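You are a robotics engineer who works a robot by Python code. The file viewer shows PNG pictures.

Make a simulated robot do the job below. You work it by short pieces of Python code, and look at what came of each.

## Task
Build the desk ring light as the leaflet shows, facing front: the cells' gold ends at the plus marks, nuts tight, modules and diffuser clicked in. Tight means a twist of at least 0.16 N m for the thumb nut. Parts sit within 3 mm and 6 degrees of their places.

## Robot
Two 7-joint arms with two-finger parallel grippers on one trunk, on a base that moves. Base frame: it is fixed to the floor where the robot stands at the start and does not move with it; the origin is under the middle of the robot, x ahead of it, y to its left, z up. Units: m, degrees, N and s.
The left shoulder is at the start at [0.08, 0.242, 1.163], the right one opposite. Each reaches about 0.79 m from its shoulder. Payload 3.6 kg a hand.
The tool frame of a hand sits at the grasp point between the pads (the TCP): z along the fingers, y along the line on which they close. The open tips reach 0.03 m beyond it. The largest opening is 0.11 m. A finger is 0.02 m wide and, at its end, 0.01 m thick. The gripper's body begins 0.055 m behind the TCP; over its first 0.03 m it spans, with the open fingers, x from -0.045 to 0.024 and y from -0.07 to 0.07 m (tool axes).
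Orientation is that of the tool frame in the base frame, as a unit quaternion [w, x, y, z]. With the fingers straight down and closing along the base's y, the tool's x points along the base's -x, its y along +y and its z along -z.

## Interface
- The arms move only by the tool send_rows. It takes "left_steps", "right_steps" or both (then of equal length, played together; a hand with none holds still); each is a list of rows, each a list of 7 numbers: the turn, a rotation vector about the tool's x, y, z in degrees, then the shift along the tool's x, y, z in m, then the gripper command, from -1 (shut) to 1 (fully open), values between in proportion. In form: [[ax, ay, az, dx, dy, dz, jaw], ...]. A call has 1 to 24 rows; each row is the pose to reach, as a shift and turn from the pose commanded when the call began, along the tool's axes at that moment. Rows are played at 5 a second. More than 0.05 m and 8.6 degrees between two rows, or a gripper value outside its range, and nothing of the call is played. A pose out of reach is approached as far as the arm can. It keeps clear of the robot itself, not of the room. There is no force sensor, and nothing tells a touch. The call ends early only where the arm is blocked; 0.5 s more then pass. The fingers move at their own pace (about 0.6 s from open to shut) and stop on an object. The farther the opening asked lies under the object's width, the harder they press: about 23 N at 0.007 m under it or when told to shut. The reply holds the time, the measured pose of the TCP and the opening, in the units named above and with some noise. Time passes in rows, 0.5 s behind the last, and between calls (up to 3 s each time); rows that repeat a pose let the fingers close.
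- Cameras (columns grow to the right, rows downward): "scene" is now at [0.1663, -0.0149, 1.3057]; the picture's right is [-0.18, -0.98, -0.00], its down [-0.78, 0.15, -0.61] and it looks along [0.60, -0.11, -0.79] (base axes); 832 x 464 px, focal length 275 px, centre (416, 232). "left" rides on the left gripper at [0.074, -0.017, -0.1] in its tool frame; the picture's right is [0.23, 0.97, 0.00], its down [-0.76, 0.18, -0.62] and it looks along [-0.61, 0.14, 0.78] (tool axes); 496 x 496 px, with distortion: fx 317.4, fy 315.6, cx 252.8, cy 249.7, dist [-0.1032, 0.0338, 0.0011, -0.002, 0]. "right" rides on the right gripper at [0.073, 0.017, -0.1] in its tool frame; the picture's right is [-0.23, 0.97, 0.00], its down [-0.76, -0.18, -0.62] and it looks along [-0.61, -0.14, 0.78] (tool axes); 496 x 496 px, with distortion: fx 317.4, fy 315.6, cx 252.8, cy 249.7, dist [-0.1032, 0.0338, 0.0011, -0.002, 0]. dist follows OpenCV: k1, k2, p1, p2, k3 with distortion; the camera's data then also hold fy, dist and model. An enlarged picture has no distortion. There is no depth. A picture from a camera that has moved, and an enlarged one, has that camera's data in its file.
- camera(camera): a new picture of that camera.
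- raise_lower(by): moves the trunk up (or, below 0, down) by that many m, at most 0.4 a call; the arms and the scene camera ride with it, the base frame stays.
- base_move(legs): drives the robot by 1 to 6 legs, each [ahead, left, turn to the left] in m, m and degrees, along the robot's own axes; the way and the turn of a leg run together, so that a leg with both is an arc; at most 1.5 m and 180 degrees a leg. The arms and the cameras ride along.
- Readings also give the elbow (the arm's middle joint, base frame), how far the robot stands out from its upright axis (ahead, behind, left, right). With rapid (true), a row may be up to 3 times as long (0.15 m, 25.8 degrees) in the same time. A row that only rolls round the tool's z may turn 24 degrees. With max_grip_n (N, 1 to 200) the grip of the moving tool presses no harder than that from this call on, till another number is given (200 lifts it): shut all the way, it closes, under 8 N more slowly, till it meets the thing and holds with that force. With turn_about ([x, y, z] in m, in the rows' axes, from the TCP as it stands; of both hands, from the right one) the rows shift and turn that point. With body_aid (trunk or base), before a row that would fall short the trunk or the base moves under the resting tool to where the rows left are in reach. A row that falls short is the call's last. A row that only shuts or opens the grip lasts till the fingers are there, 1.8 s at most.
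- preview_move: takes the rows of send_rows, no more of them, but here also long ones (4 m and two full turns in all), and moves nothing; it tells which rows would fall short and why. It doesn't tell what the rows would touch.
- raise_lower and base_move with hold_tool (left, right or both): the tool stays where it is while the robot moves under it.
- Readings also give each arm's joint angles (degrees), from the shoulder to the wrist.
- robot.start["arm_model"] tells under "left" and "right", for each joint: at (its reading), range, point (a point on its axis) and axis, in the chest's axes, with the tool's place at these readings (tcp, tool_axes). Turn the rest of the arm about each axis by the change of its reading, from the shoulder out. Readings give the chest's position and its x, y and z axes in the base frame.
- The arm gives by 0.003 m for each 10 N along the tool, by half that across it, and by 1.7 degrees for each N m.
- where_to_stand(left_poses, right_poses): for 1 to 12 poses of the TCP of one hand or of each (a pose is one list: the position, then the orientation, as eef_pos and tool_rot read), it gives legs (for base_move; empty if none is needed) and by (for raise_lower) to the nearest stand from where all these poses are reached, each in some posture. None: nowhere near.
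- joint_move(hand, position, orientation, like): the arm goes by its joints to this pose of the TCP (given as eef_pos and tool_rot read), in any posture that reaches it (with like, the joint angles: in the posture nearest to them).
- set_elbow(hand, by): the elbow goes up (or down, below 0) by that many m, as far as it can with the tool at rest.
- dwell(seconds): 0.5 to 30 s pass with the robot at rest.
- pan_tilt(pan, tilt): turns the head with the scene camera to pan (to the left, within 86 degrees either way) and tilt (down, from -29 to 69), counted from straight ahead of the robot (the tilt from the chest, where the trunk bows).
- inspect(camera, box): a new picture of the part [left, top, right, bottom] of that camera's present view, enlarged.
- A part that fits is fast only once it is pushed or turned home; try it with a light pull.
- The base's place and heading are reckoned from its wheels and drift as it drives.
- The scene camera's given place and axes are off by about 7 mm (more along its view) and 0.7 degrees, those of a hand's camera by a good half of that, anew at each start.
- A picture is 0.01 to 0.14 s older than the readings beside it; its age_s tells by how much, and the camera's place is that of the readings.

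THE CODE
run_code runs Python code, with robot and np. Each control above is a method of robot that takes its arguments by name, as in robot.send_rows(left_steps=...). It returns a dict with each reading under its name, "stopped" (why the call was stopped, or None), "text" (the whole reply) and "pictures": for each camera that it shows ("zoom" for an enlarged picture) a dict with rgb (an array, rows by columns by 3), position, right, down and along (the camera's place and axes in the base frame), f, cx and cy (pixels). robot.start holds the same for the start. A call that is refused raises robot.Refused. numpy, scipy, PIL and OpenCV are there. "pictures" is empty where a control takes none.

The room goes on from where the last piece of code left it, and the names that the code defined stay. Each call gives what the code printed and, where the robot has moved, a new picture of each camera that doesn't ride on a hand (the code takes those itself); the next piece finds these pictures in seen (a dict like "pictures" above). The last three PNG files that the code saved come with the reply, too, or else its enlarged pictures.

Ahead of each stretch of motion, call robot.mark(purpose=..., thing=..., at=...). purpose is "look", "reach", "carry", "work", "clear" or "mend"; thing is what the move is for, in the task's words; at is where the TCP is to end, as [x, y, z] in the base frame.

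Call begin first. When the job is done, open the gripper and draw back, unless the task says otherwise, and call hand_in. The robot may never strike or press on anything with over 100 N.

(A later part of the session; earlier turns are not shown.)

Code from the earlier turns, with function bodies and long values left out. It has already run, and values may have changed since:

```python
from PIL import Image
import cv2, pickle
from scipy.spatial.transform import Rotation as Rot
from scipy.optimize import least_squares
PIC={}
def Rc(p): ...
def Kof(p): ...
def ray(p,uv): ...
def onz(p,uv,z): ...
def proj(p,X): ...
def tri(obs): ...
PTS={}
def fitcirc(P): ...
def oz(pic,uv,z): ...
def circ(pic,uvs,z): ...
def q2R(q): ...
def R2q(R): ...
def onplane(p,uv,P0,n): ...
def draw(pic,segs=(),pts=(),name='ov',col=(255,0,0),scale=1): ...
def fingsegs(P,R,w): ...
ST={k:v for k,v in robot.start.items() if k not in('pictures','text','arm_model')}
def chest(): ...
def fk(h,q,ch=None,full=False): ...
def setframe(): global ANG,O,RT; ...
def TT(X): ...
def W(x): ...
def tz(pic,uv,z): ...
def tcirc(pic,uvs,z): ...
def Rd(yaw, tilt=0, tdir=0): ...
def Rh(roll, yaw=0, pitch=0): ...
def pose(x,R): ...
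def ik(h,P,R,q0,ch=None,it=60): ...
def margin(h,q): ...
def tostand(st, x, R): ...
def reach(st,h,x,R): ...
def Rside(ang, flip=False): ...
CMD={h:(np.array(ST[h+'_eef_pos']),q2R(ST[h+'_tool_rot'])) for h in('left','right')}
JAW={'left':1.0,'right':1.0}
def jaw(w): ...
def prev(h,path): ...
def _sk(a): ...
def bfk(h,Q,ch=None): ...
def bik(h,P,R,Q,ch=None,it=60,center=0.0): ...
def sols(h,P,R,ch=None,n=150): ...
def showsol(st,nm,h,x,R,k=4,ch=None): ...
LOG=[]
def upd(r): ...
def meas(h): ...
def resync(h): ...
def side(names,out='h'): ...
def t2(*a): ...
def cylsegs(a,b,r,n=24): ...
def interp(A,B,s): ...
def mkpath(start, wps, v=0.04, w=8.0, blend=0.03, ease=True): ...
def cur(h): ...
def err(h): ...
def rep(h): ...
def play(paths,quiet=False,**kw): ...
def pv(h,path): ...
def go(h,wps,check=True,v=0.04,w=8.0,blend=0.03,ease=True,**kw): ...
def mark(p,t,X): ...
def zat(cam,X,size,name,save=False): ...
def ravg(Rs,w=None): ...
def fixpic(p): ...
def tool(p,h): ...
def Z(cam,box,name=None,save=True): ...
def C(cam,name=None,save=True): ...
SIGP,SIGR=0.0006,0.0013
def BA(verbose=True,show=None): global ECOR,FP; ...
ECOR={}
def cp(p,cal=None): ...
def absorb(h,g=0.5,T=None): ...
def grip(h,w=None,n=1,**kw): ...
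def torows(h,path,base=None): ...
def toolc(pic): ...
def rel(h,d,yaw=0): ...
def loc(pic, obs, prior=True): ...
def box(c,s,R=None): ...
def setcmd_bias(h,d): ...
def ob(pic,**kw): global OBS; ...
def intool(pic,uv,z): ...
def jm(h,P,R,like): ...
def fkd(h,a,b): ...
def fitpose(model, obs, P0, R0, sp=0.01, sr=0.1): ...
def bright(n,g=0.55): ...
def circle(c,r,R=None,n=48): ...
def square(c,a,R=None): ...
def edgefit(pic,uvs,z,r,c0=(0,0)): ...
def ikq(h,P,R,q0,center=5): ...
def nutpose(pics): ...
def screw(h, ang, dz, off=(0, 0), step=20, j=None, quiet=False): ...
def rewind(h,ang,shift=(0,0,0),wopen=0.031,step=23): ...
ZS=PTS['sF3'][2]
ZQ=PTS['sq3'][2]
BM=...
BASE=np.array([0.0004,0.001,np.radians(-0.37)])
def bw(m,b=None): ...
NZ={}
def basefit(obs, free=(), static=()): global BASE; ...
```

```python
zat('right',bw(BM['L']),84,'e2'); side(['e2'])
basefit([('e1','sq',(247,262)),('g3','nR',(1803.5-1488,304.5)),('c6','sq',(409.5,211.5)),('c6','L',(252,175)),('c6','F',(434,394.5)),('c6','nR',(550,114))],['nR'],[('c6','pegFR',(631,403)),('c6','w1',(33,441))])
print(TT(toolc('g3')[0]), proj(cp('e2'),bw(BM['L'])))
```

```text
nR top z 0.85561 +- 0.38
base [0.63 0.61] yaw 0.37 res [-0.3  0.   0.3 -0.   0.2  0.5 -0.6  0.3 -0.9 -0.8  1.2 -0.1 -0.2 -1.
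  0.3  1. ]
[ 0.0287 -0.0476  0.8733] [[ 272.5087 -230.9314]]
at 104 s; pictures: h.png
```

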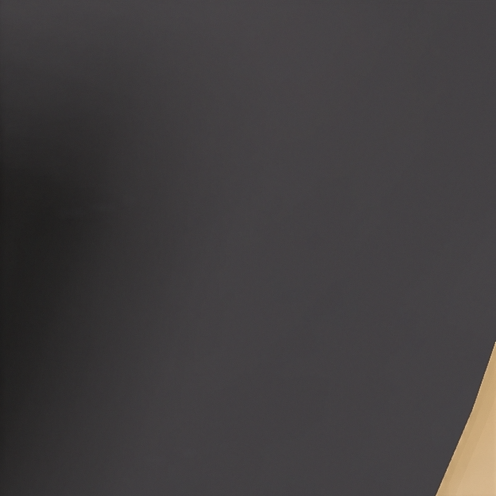

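```python
rewind('right',330,(0,0,0.002)); Z('right',[200,150,300,250],'g2',False); screw('right',330,0.0009,step=23)
zat('right',bw(BM['sq']),84,'e1');Z('right',[200,150,300,250],'g3',False);side(['e1','g2','g3'],'h1')
zat('scene',W([0.0,0,0.845]),78,'c6',True)
```

```text
right t 108.7 tcp [ 0.0286 -0.0471  0.8758] err mm [-0.1 -0.3  0.1] deg [ 0.35 -0.09 -0.04] open 0.0231 q [  74   20  -76  100  108 -122 -163] chest [0.1949, -0.1898, 1.1653]
right t 112.4 tcp [ 0.0316 -0.0486  0.8747] err mm [ 2.9 -1.8 -0.1] deg [-0.18 -0.18 -0.09] open 0.0 q [ 103   17 -112   99  113  -82  155] chest [0.1961, -0.1902, 1.1669]
at 112 s; pictures: scene, h1.png, c6.png
```

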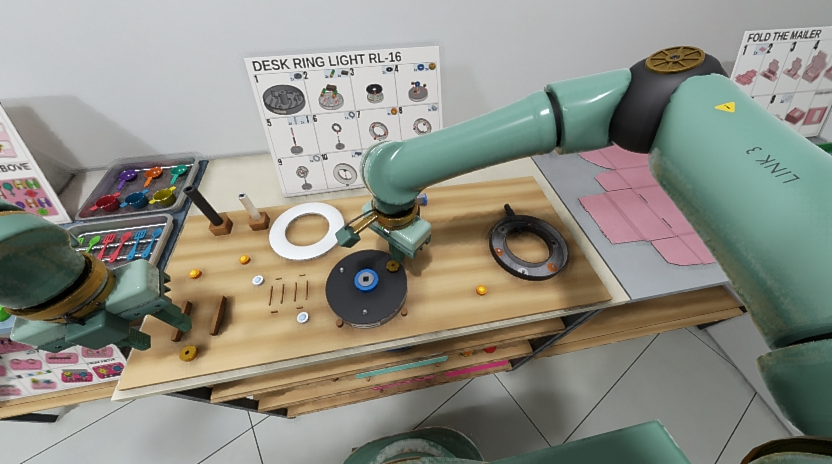

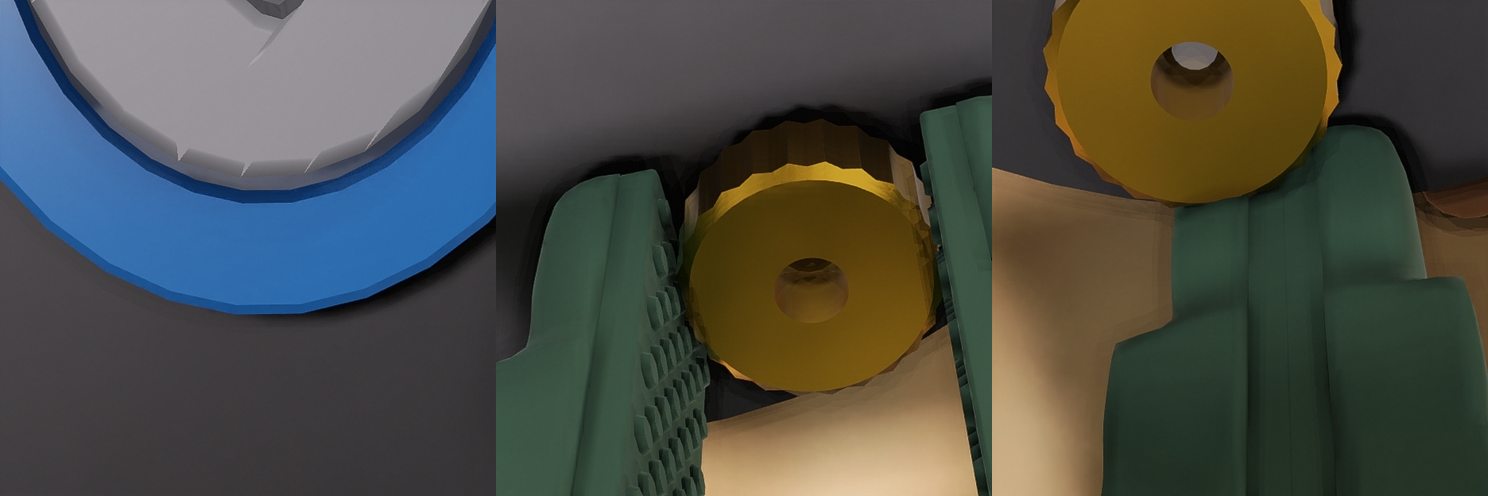

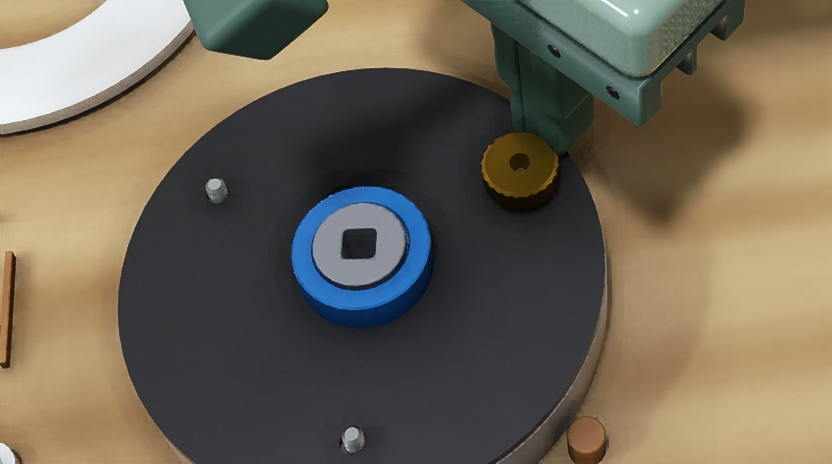

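```python
P0,R0=CMD['right']; mark('mend','thumb nut',P0+R0@[-0.008,0,-0.05])
go('right',[(P0+R0@[-0.008,0,0],R0,-1,0.004),(P0+R0@[-0.008,0,-0.05],R0,jaw(0.034),0.02)],blend=0.003,ease=False)
zat('scene',W([-0.01,0.01,0.83]),90,'c6',True)
C('right','r2',False);C('left','l2',False); side(['r2','l2'])
```

```text
right t 113.8 tcp [ 0.0336 -0.053   0.9241] err mm [-0.2 -0.1 -0.7] deg [-0.03 -0.11  0.07] open 0.0342 q [ 109   19 -110  101  120  -85  154] chest [0.1958, -0.1898, 1.1669]
at 114 s; pictures: scene, c6.png, h.png
```

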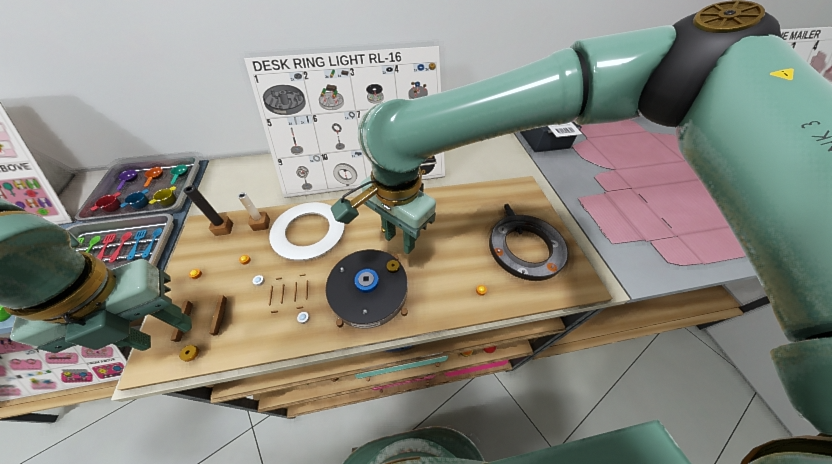

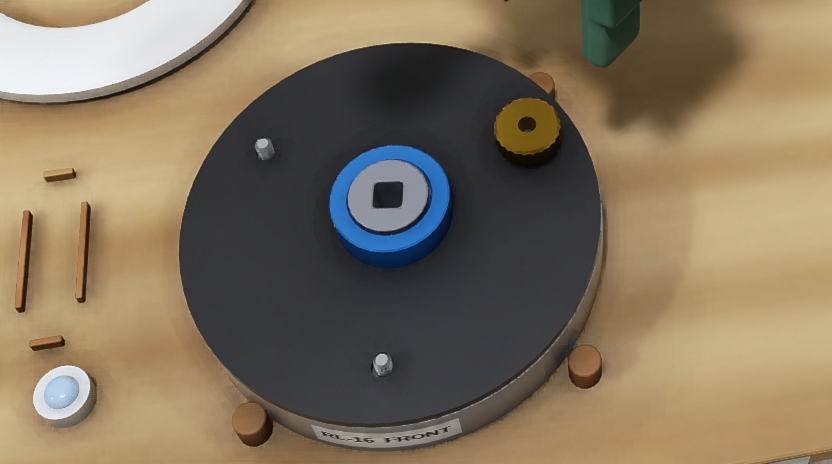

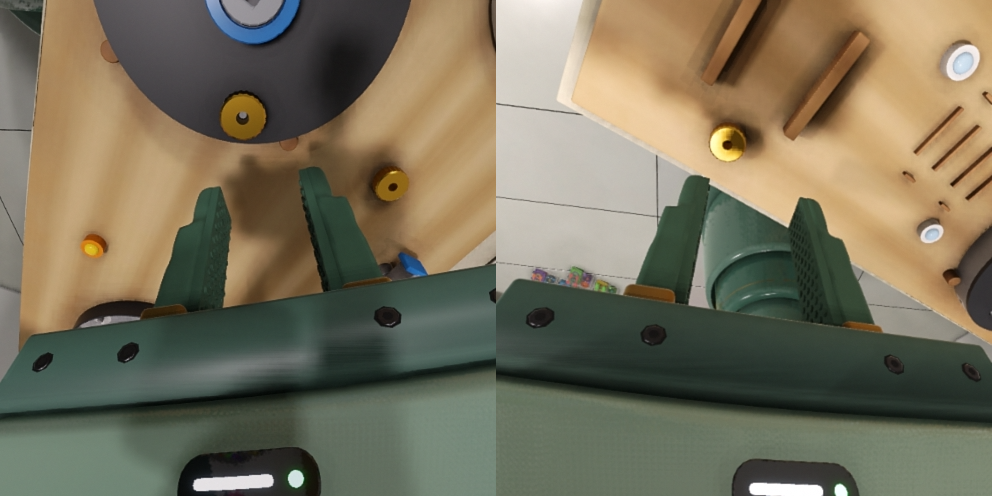

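```python
zat('right',W([0.014,-0.038,0.855]),84,'e1'); Z('right',[355,145,439,229],'e2',False); Z('right',[50,205,134,289],'e3',False)
Z('left',[190,100,274,184],'e4',False); Z('left',[412,20,496,104],'e5',False); Z('left',[393,188,477,272],'e6',False)
side(['e1','e2','e3'],'h1'); side(['e4','e5','e6'],'h2')
Z('scene',[440,195,600,305],'c7')
```

```text
at 114 s; pictures: h1.png, h2.png, c7.png
```

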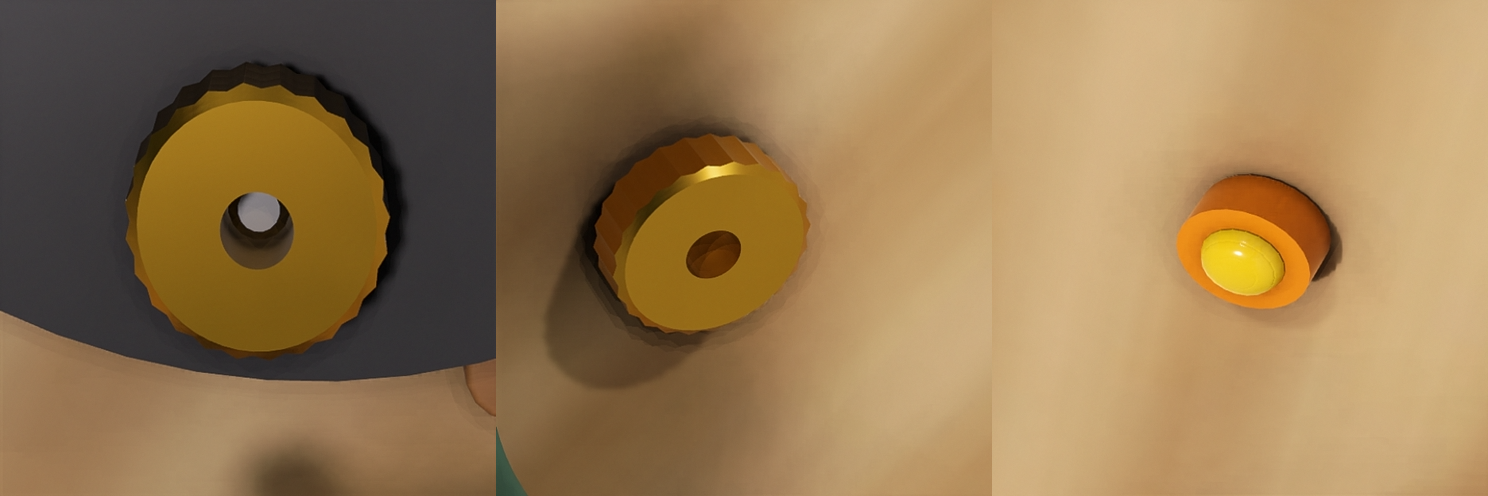

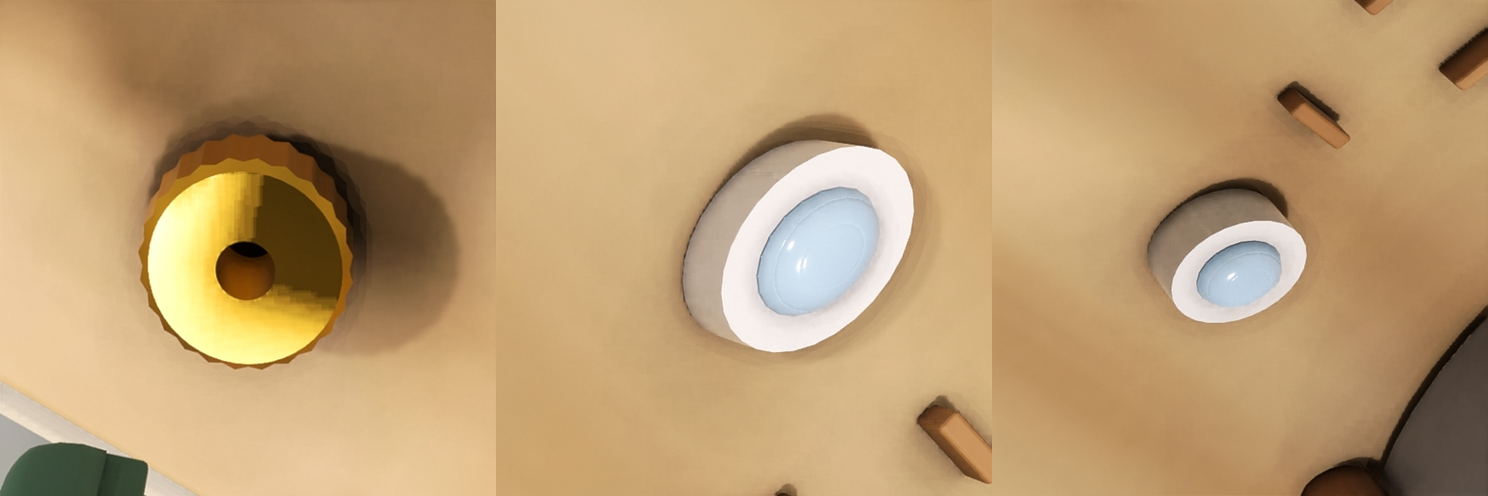

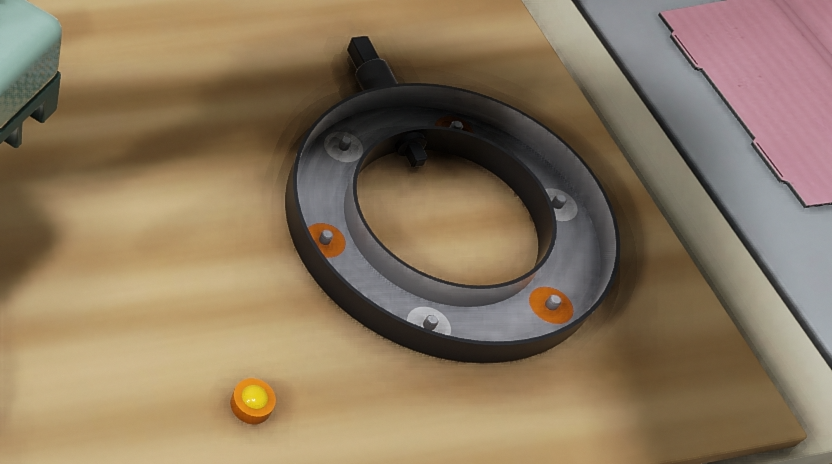

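```python
P_OLD={k:v.copy() for k,v in PTS.items()}
def boardfit(obs):
    a=np.array([TT(P_OLD[k])[:2] for p,k,u in obs]); b=np.array([tz(p,u,P_OLD[k][2])[:2] for p,k,u in obs])
    f=least_squares(lambda x:(a@np.array([[np.cos(x[2]),np.sin(x[2])],[-np.sin(x[2]),np.cos(x[2])]])+x[:2]-b).ravel(),np.zeros(3))
    print('board',(f.x[:2]*1000).round(1),np.degrees(f.x[2]).round(2)); print({p+k:(r*1000).round(1) for (p,k,u),r in zip(obs,f.fun.reshape(-1,2))}); return f.x
BRD=boardfit([('e2','n2',(713.5-496,254.5)),('e3','o3',(1244-992,259)),('e4','n1',(245,271)),('e5','w2',(818-496,248)),('e6','w1',(1239-992,271.5)),
 ('c6','pegFL',(250,416)),('c6','pegFR',(586,359)),('c6','w1',(61.5,393)),('c7','o3',(254,398)),('c7','rp2',(326,234)),('c7','rp3',(431,320)),('c7','rp4',(555,300)),('c7','rp5',(560,200))])
def onboard(X,b=None):
    b=BRD if b is None else b; return W(Rot.from_rotvec([0,0,b[2]]).apply(TT(X))+[b[0],b[1],0])
for k in('w1','w2','w3','o1','o2','o3','n1','n2','pegFL','pegFR','rp1','rp2','rp3','rp4','rp5','rp6','silT'): PTS[k]=onboard(P_OLD[k])
BASE=np.array([BRD[0],BRD[1],np.radians(-7)])
for it in range(2): basefit([('e1','nR',(257,230.5)),('e1','R',(258.5,210)),('c6','sq',(388,194.5)),('c6','L',(263,143.5)),('c6','F',(381.5,358.5)),('c6','nR',(527,124))],['nR'],[('c6','pegFR',(586,359)),('c6','pegFL',(250,416)),('c6','w1',(61.5,393)),('e2','n2',(713.5-496,254.5)),('e3','o3',(1244-992,259))])
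```

```text
board [-7.3 14.1] -0.33
{'e2n2': array([0.2, 0.3]), 'e3o3': array([-0.1,  0.7]), 'e4n1': array([0.5, 0.1]), 'e5w2': array([0.2, 0.1]), 'e6w1': array([0.4, 0.4]), 'c6pegFL': array([-1. , -0.2]), 'c6pegFR': array([-0.6, -0.1]), 'c6w1': array([-0.2, -0.2]), 'c7o3': array([0.4, 0.1]), 'c7rp2': array([-0.5, -0.2]), 'c7rp3': array([-0.1, -0.1]), 'c7rp4': array([ 0.2, -0.1]), 'c7rp5': array([ 0.6, -0.8])}
nR top z 0.85424 +- 0.37
base [-7.35 16.43] yaw -7.88 res [-0.3 -0.1 -0.   0.2 -0.  -0.4 -0.4 -0.1  0.7 -0.3 -0.6 -0.1  0.1  0.5
  0.1  1.8  0.2 -1.1  0.5  0.4 -0.  -0.6]
nR top z 0.85428 +- 0.37
base [-7.33 16.47] yaw -7.91 res [-0.3 -0.1 -0.   0.1 -0.1 -0.4 -0.4 -0.2  0.6 -0.4 -0.7 -0.1  0.2  0.5
  0.2  1.8  0.2 -1.1  0.4  0.5  0.  -0.5]
at 114 s; pictures: none, as the robot has not moved
```

```python
def simjm(h,q1):
    q0=np.array(ST[h+'_joint angles']); p,r,ax,pt=bfk(h,q0+np.linspace(0,1,7)[:,None]*(q1-q0)); print(TT(p).round(3).tolist())
n2=PTS['n2']; tg=n2+[0,0,0.0212]
q,ok=ikq('right',n2+[0,0,0.095],Rd(235),[85,10,-85,70,108,-112,-130]); print(q,ok); simjm('right',q)
mark('reach','thumb nut',tg)
jm('right',n2+[0,0,0.095],Rd(235),q)
zat('right',PTS['n2'],84,'g2'); C('right','r2',False); side(['g2','r2'])
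```

```text
[  85.8983   10.1603  -78.0817   71.4489  112.7871 -115.8818 -137.3187] True
[[0.035, -0.053, 0.926], [0.055, -0.04, 0.931], [0.074, -0.031, 0.934], [0.092, -0.026, 0.936], [0.107, -0.025, 0.934], [0.121, -0.029, 0.929], [0.132, -0.036, 0.92]]
None []
right t 118.9 tcp [ 0.1312 -0.0371  0.9207] err mm [-0.4 -0.8  0.6] deg [ 0.04 -0.25  0.  ] open 0.0342 q [  85   10  -76   72  112 -117 -137] chest [0.1938, -0.1899, 1.1671]
at 119 s; pictures: scene, h.png
```

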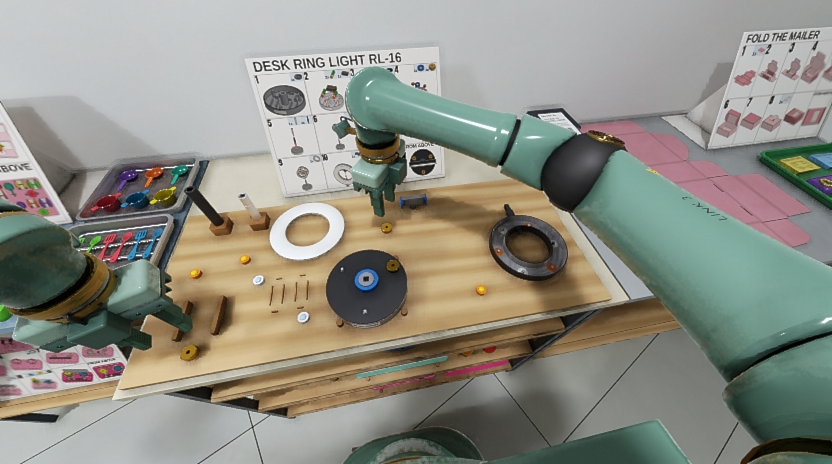

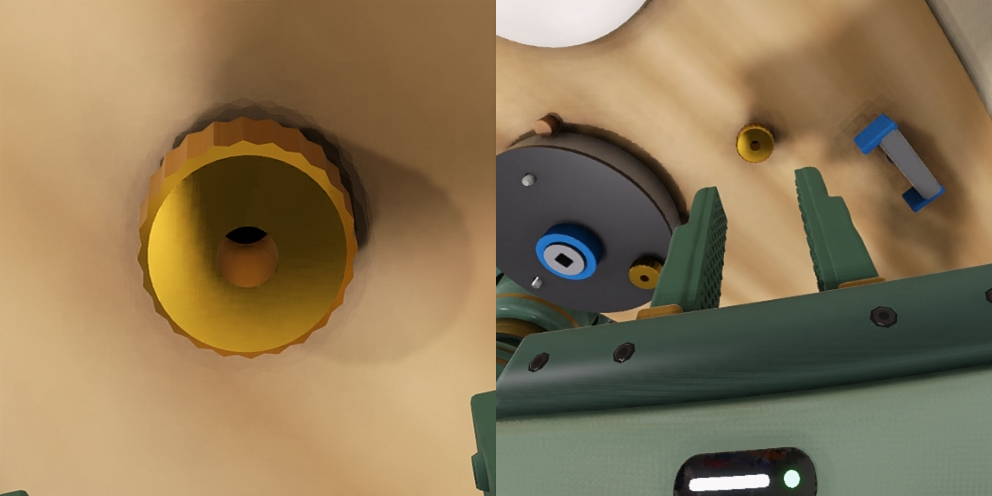

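```python
loc('g2',dict(n2=(247,257.5))); absorb('right',0.8,toolc('g2'))
sF=bw(BM['F']); print(TT(sF))
for y in(290,275,0,-30): print(y,ikq('right',sF+[0,0,0.03],Rd(y),[82,13,-89,110,108,-109,130-y])[0].round())
path=mkpath(cur('right'),[(tg+[0,0,0.03],Rd(235),jaw(0.034),0.03),(tg,Rd(235),jaw(0.034),0.016)]); P,R,j=path[-1]
play({'right':path+[(P,R,j),(P,R,-1.0)]})
assert 0.02<ST['right_opening']<0.026
hv=sF+[0,0,0.0338+0.004]
mark('carry','thumb nut',hv)
go('right',[(tg+[0,0,0.065],Rd(238),-1,0.028),(hv+[0,0,0.03],Rd(287),-1),(hv,Rd(290),-1,0.012)],blend=0.025)
Z('right',[200,150,300,250],'g2',False); C('right','r2',False); zat('right',bw(BM['sq']),84,'e1'); zat('right',PTS['pegFL'],84,'e2'); side(['g2','r2','e1','e2'])
```

```text
loc ('right', 118.9) [-0.06 -0.44 -0.14] [ 0.03 -0.   -0.  ] res [-0.  -0.2]
[-0.0628  0.0242  0.8477]
290 [  74.    9.  -84.  108.  109. -123. -152.]
275 [  80.    9.  -89.  108.  109. -115. -139.]
0 [  86.    9.  -95.  108.  109. -105.  133.]
-30 [  99.    7. -108.  108.  109.  -87.  158.]
right t 120.7 tcp [ 0.1301 -0.0362  0.8458] err mm [-1.5  0.2 -0.5] deg [-0.07  0.09 -0.22] open 0.0227 q [  77    8  -77   66  101 -109 -145] chest [0.1938, -0.1898, 1.1671]
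right t 123.5 tcp [-0.061   0.025   0.8869] err mm [1.8 0.9 1.4] deg [-0.25  0.26  0.1 ] open 0.0227 q [  77    9  -85  108  112 -122 -152] chest [0.1947, -0.1891, 1.166]
at 123 s; pictures: scene, h.png
```

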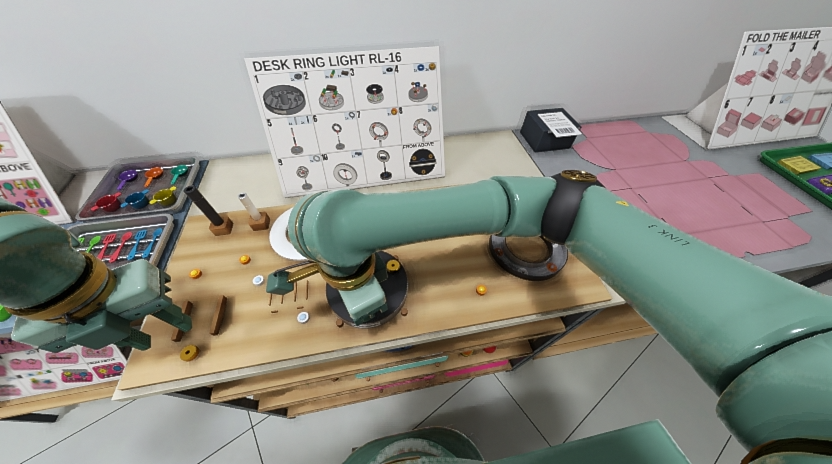

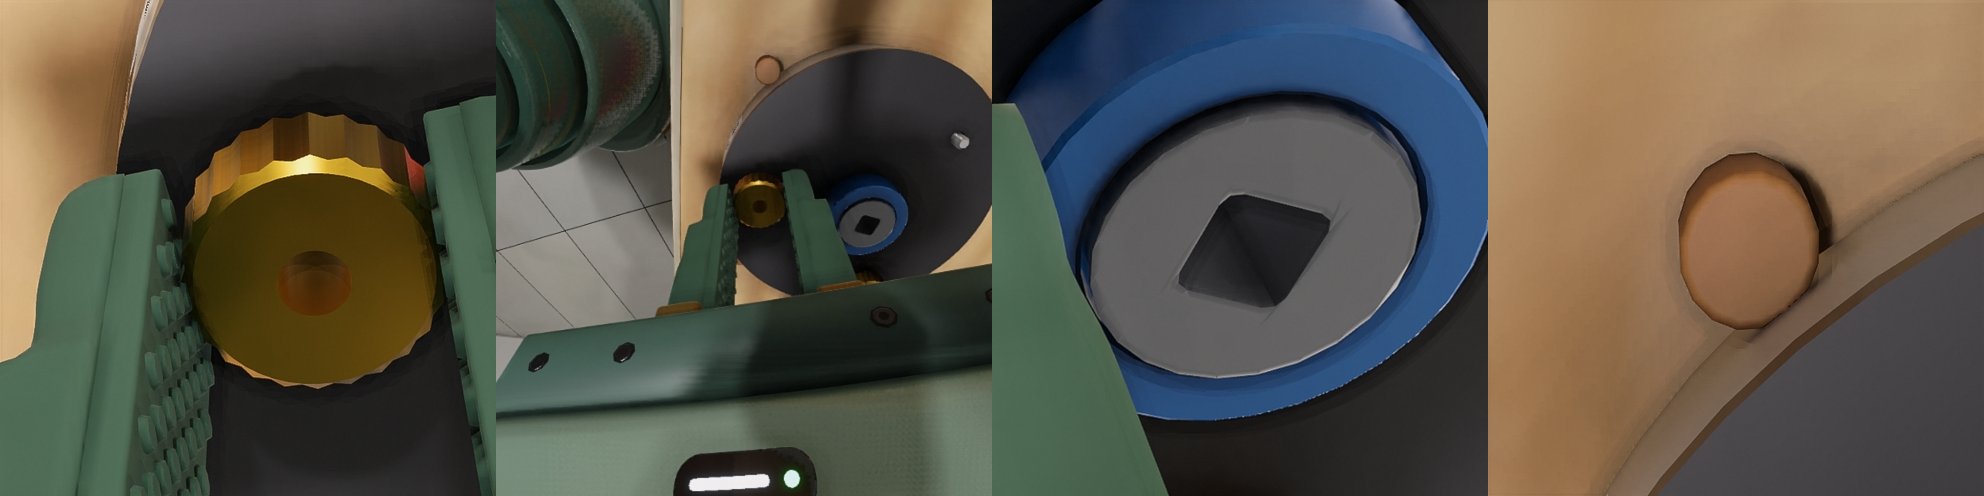

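```python
zat('right',bw(BM['L']),84,'e3'); side(['e3'])
for z in(0.0205,0.0213): print(intool('g2',(313.5,283),z))
```

```text
[0.0003 0.0001 0.0205]
[-0.0001 -0.      0.0213]
at 123 s; pictures: h.png
```

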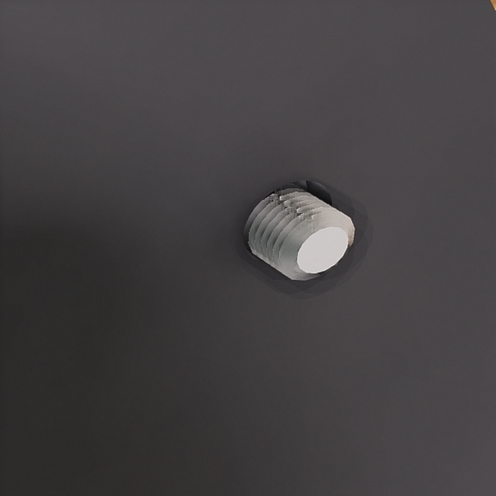

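```python
basefit([('e1','sq',(1254.5-992,251.5)),('e3','L',(323,250))],[],[('e2','pegFL',(1749-1488,252))])
P,R=toolc('g2'); nb=P+R@[0,0,0.0336]; d=TT(bw(BM['F']))-TT(nb); print('tool',TT(P),'to go',d)
assert np.abs(d[:2]).max()<0.004
A=rel('right',[d[0],d[1],d[2]+0.0022]);B=rel('right',[d[0],d[1],d[2]-0.0008]);Cc=rel('right',[d[0],d[1],d[2]-0.0036])
play({'right':[(*A,-1),(*A,-1),(*B,-1),(*Cc,-1)]}); print(fkd('right',LOG[-2],LOG[-1]))
Z('right',[200,150,300,250],'g3',False); zat('right',bw(BM['sq']),84,'e1'); zat('right',PTS['pegFL'],84,'e2');zat('right',bw(BM['L']),84,'e3'); side(['g3','e1','e2','e3'])
```

```text
base [-7.11 16.16] yaw -7.86 res [ 0.1 -0.1 -0.1  0.1 -0.3  0.1]
tool [-0.0626  0.0246  0.8866] to go [ 0.0002 -0.0006 -0.0052]
right t 124.5 tcp [-0.0621  0.0243  0.8806] err mm [0.4 0.8 3.9] deg [-0.05  0.15  0.01] open 0.0227 q [  76    9  -85  108  110 -121 -152] chest [0.1945, -0.1894, 1.1664]
[-0.1159 -0.6633 -7.1821]
at 124 s; pictures: scene, h.png
```

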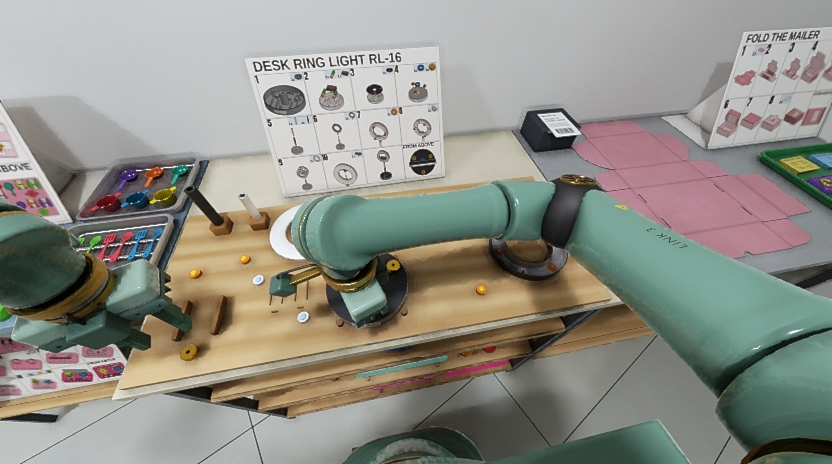

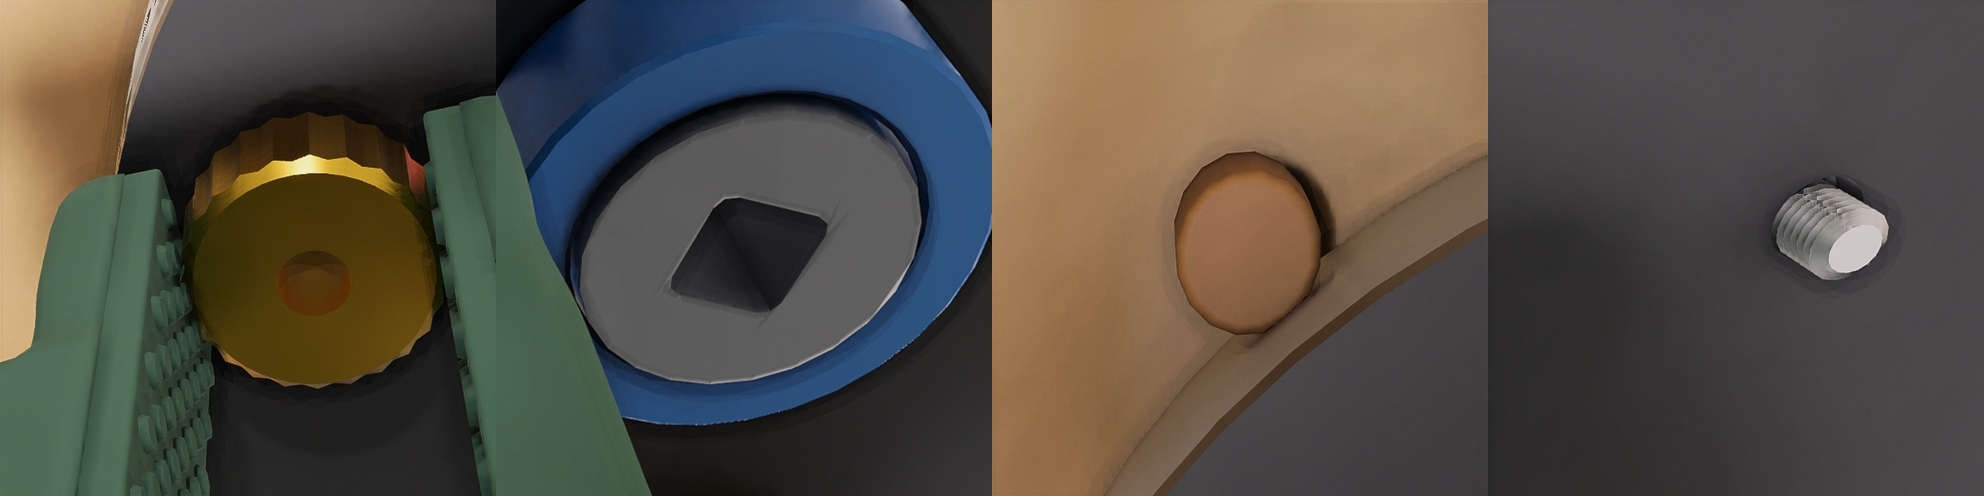

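```python
basefit([('e1','sq',(749-496,254.5)),('e3','L',(1855-1488,249)),('g3','nF',(313.5,283))],['nF'],[('e2','pegFL',(1248-992,253))])
print(TT(toolc('g3')[0]),TT(CMD['right'][0]))
assert NZ['nF']>0.8578
mark('work','thumb nut',CMD['right'][0])
screw('right',320,0.0,step=23)
rewind('right',320,(0,0,0.0012)); screw('right',320,0.0009,step=23)
rewind('right',320,(0,0,0.0003)); Z('right',[200,150,300,250],'g2',False); screw('right',320,0.0009,step=23)
Z('right',[200,150,300,250],'g3',False); C('right','r2',False); side(['g2','g3','r2'],'h1')
zat('scene',W([-0.01,0.01,0.845]),90,'c6',True)
```

```text
nF top z 0.85842 +- 0.41
base [-7.37 15.91] yaw -7.76 res [-1.3  0.6  0.3 -0.6  1.1 -0.  -0.2  0.1]
[-0.0629  0.0239  0.8801] [-0.0626  0.0236  0.8767]
right t 127.8 tcp [-0.0646  0.0243  0.8768] err mm [-2.1  0.7  0.1] deg [ 0.13  0.1  -0.12] open 0.0224 q [ 108    3 -116  108  112  -74  153] chest [0.1948, -0.1895, 1.1646]
right t 132.4 tcp [-0.0617  0.0237  0.8787] err mm [0.9 0.2 0.8] deg [0.   0.26 0.26] open 0.0229 q [  76    9  -84  108  110 -122 -152] chest [0.195, -0.1896, 1.1651]
right t 135.8 tcp [-0.0635  0.024   0.8767] err mm [-0.9  0.4 -0.3] deg [ 0.05  0.34 -0.27] open 0.023 q [ 108    3 -116  108  112  -74  153] chest [0.1943, -0.189, 1.1682]
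right t 140.1 tcp [-0.0635  0.0241  0.8764] err mm [-1.   0.5 -0.9] deg [0.   0.26 0.1 ] open 0.0231 q [  75    9  -84  108  110 -122 -152] chest [0.1955, -0.1887, 1.1662]
right t 144.1 tcp [-0.062   0.023   0.8768] err mm [ 0.6 -0.6  0.4] deg [ 0.02  0.11 -0.12] open 0.0231 q [ 108    3 -116  108  111  -74  154] chest [0.1937, -0.1894, 1.1661]
at 144 s; pictures: scene, h1.png, c6.png
```

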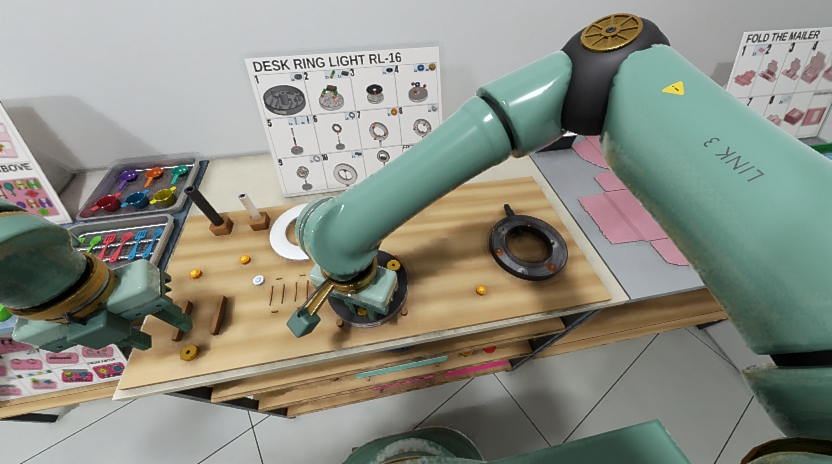

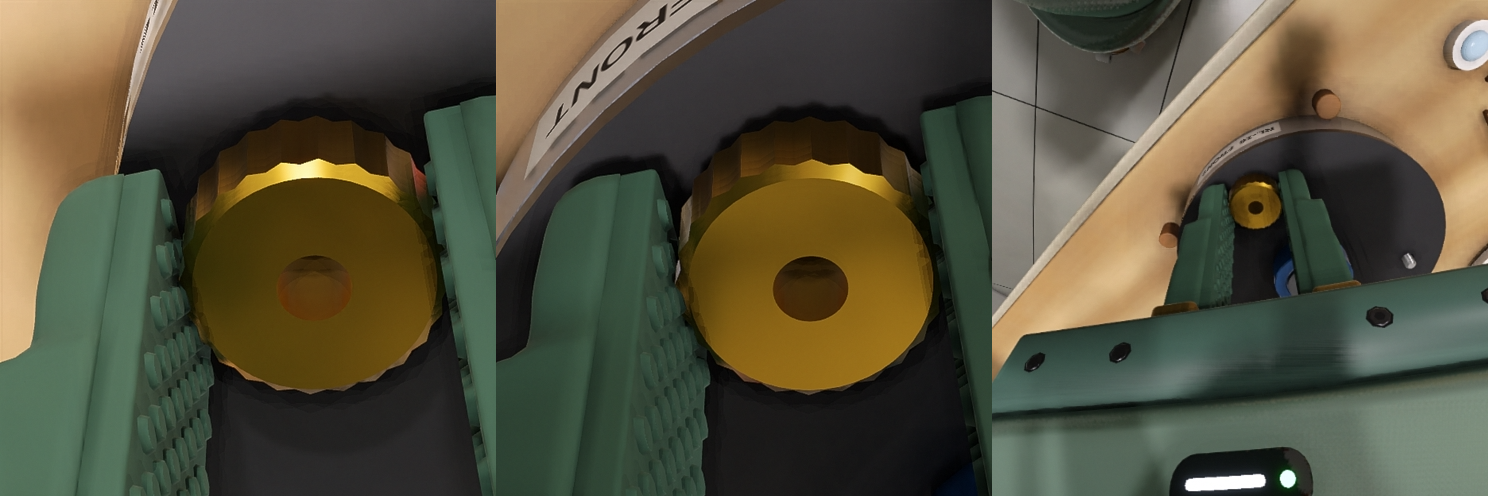

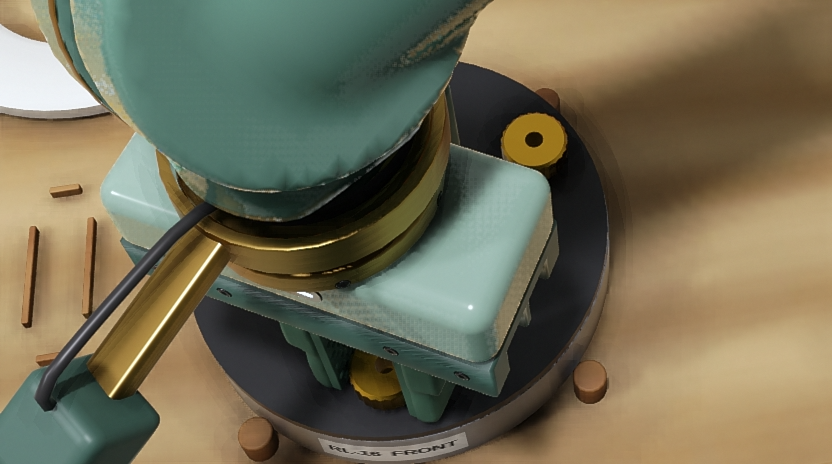

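```python
def rewind(h,ang,shift=(0,0,0),wopen=0.031,step=23,**kw):
    P0,R0=CMD[h]; d=R0.T@RT@np.array(shift,float); n=int(np.ceil(abs(ang)/step)); s=np.ones(n+1); s[0]=s[-1]=0.5; u=np.cumsum(s)/s.sum(); jo=jaw(wopen)
    rows=[[0,0,0,0,0,0,jo]]+[[0,0,float(-ang*x),*map(float,d*x),jo] for x in u]; rows+=[rows[-1],rows[-1][:6]+[-1.0]]
    r=robot.send_rows(**{h+'_steps':rows},**kw); upd(r)
    CMD[h]=(P0+R0@d,R0@Rot.from_rotvec([0,0,np.radians(-ang)]).as_matrix()); JAW[h]=-1.0
    if r['stopped']: print('STOPPED',r['stopped'],r['text']); rep(h); resync(h); raise RuntimeError
    rep(h)
rewind('right',320,(0,0,0.0),max_grip_n=6); Z('right',[200,150,300,250],'g2',False); screw('right',320,0.0009,step=23)
Z('right',[200,150,300,250],'g3',False); zat('right',bw(BM['L']),84,'e3'); zat('right',PTS['pegFL'],84,'e2'); side(['g2','g3','e3','e2'],'h1')
zat('scene',W([-0.01,0.01,0.845]),90,'c7',True)
```

```text
right t 148.9 tcp [-0.0609  0.0242  0.8769] err mm [1.7 0.6 0.5] deg [-0.3   0.16  0.01] open 0.0231 q [  76    9  -85  108  110 -122 -152] chest [0.1959, -0.1899, 1.1663]
right t 152.4 tcp [-0.0631  0.0238  0.8772] err mm [-0.6  0.2  1.7] deg [-0.11  0.02 -0.02] open 0.0231 q [ 109    3 -116  108  112  -74  154] chest [0.1955, -0.1883, 1.1654]
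at 152 s; pictures: scene, h1.png, c7.png
```

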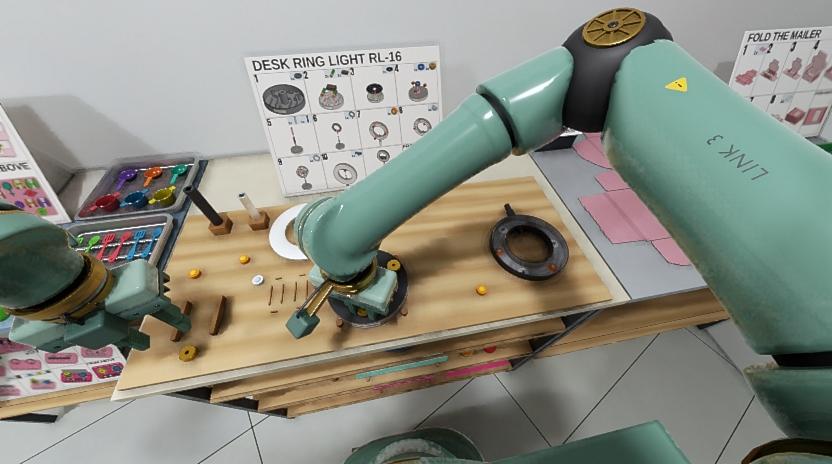

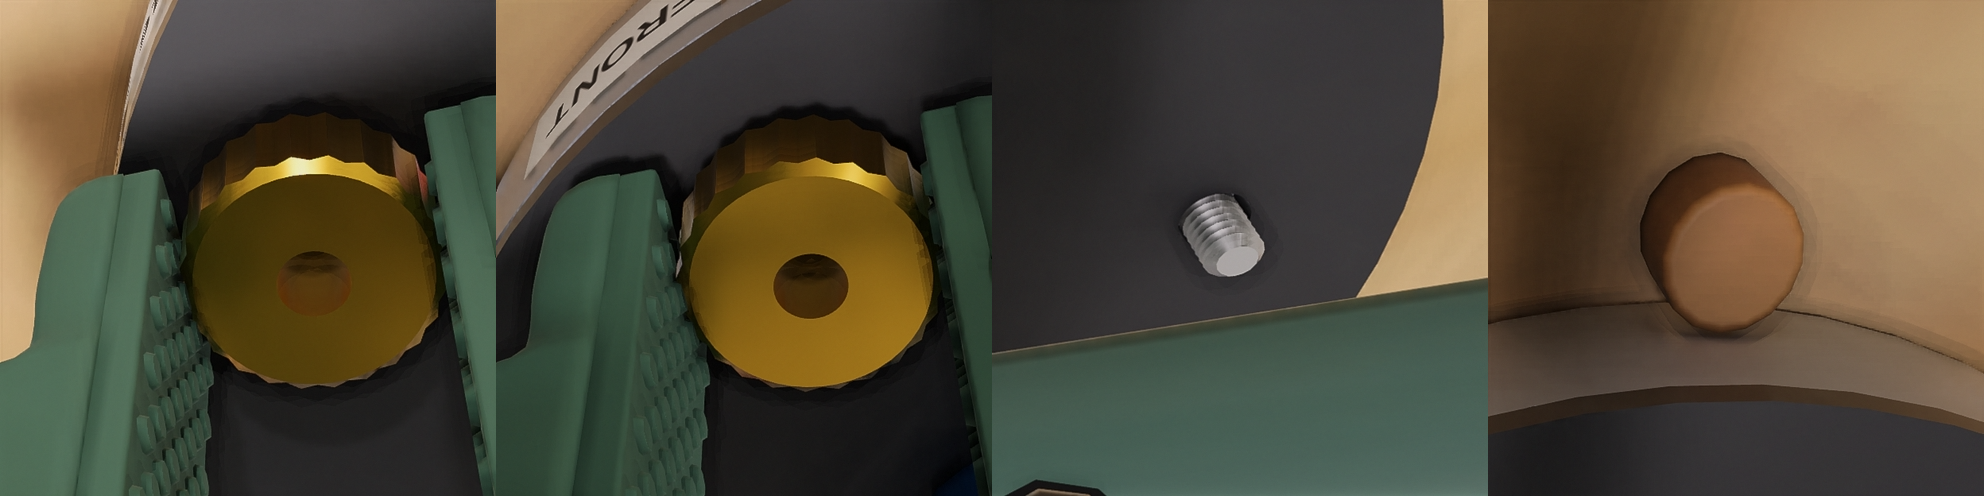

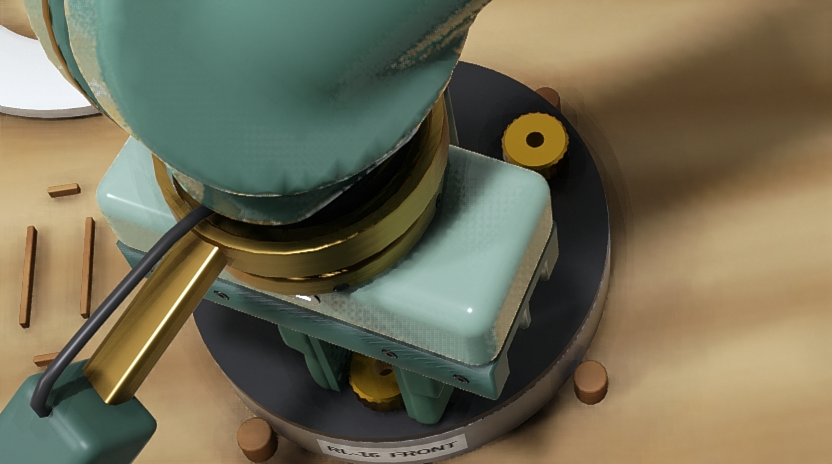

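```python
def knurl(pic,uvc,z=0.021):
    # phase of the teeth on the camera's side, from the outline of the top chamfer
    p=cp(pic); P,R=toolc(pic); c=intool(pic,uvc,z); a=np.radians(np.arange(-50,50.1,0.25)); rr=np.arange(0.0100,0.0135,0.00005)
    A,RR=np.meshgrid(a,rr); X=P+np.stack([c[0]+RR*np.cos(A),c[1]+RR*np.sin(A),0*A+z+0.001],-1).reshape(-1,3)@R.T
    uv=proj(p,X).reshape(*A.shape,2).astype(np.float32); im=cv2.remap(p['rgb'],uv[...,0],uv[...,1],cv2.INTER_CUBIC)
    return cv2.resize(im,None,fx=2,fy=2)
Image.fromarray(np.vstack([knurl('g2',(314,284)),knurl('g3',(315,286))])).save('h1.png')
basefit([('e3','L',(1237-992,261)),('g3','nF',(315,286)),('c7','nR',(535,139.5)),('c7','nF',(382,369))],['nF'],[('e2','pegFL',(1733-1488,259)),('c7','pegFR',(592,375)),('c7','pegFL',(254,432))])
print(TT(toolc('g3')[0]),intool('g3',(315,286),TT(toolc('g3')[0])[2]-NZ['nF']))
Z('right',[240,183,290,233],'g4',False); side([bright('g4')],'h2')
```

```text
nF top z 0.85551 +- 0.4
base [-7.6  15.61] yaw -8.78 res [ 0.2 -0.2 -0.3 -0.9 -0.2  2.   1.4 -4.1  0.   0.8 -1.1  0.5 -0.   2.1]
[-0.063   0.0241  0.8761] [-0.0001  0.0001  0.0206]
at 152 s; pictures: h1.png, h2.png
```

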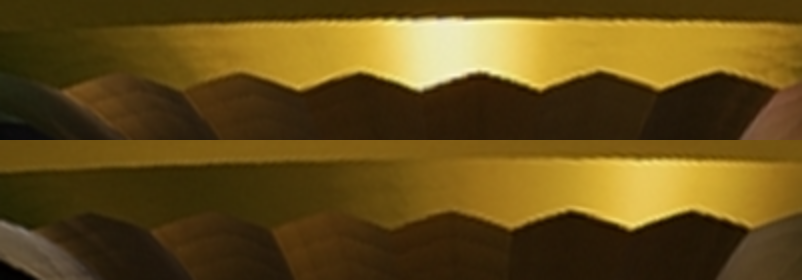

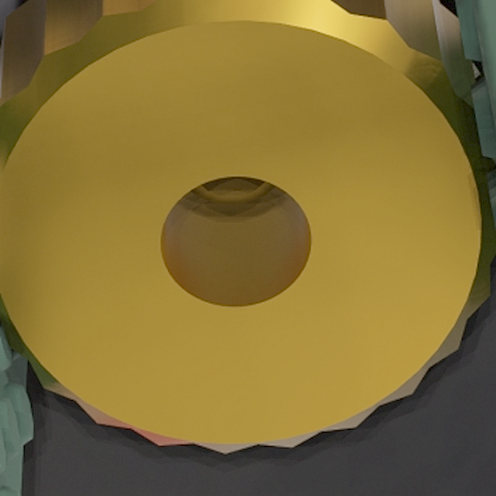

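```python
def boreview(pic,uvc,z=0.0208,name='h2'):
    P,R=toolc(pic); c=intool(pic,uvc,z); p=cp(pic); u0=proj(p,P+R@c)[0]
    print('depth -> far edge of the top disc / of the chamfer:',[(d,proj(p,P+R@(c+[-0.002,0,d/1000]))[0].round(0).tolist(),proj(p,P+R@(c+[-0.003,0,d/1000+0.001]))[0].round(0).tolist()) for d in(6,6.5,7,7.5,8,9)])
    x,y=int(uvc[0]),int(uvc[1]); im=bright(pic,0.6)[y-80:y+20,x-80:x+80].astype(float); im=(im-im.min())/(im.max()-im.min())*255
    Image.fromarray(im.astype(np.uint8)).resize((960,600),Image.BICUBIC).save(name+'.png'); print('crop origin',x-80,y-80,'scale 6')
boreview('g4',(236,241.5))
```

```text
depth -> far edge of the top disc / of the chamfer: [(6, [242.0, 211.0], [245.0, 218.0]), (6.5, [241.0, 205.0], [245.0, 213.0]), (7, [241.0, 200.0], [245.0, 207.0]), (7.5, [241.0, 195.0], [244.0, 202.0]), (8, [240.0, 189.0], [244.0, 196.0]), (9, [240.0, 179.0], [244.0, 186.0])]
crop origin 156 161 scale 6
at 152 s; pictures: h2.png
```

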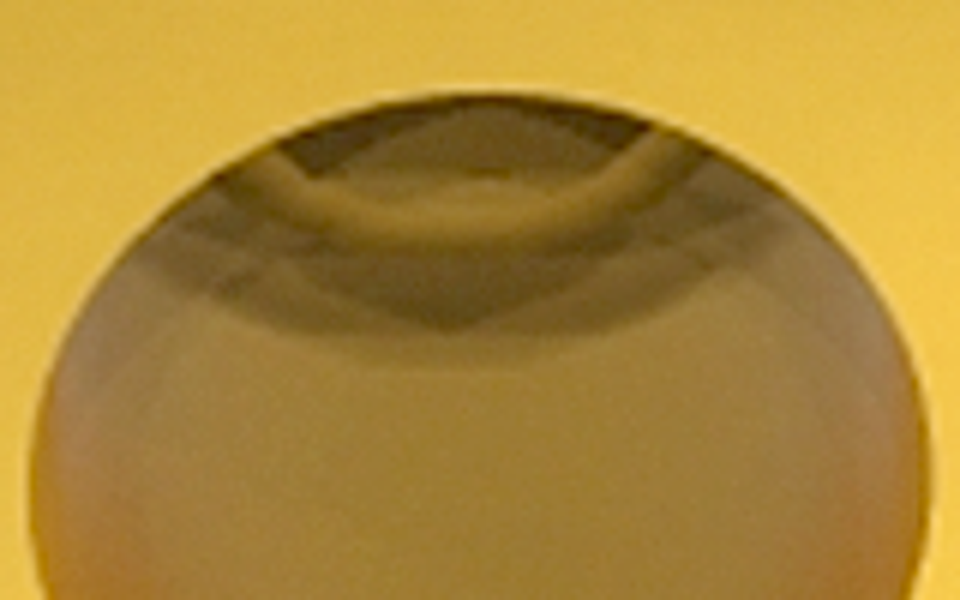

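```python
rewind('right',320,(0,0,0.0)); Z('right',[200,150,300,250],'g2',False); screw('right',320,0.0007,step=20)
Z('right',[200,150,300,250],'g3',False); Z('right',[240,183,290,233],'g4',False); side(['g2','g3',bright('g4')],'h1')
zat('scene',W([-0.01,0.01,0.845]),90,'c8',True)
```

```text
right t 156.9 tcp [-0.0627  0.0237  0.8766] err mm [-0.1  0.1  1.1] deg [-0.15  0.46  0.01] open 0.0237 q [  75    9  -85  108  110 -122 -152] chest [0.1941, -0.1896, 1.166]
right t 160.9 tcp [-0.0615  0.0249  0.876 ] err mm [1.1 1.3 1.2] deg [ 0.24  0.08 -0.12] open 0.023 q [ 107    3 -116  108  111  -75  154] chest [0.1945, -0.1894, 1.1659]
at 161 s; pictures: scene, h1.png, c8.png
```

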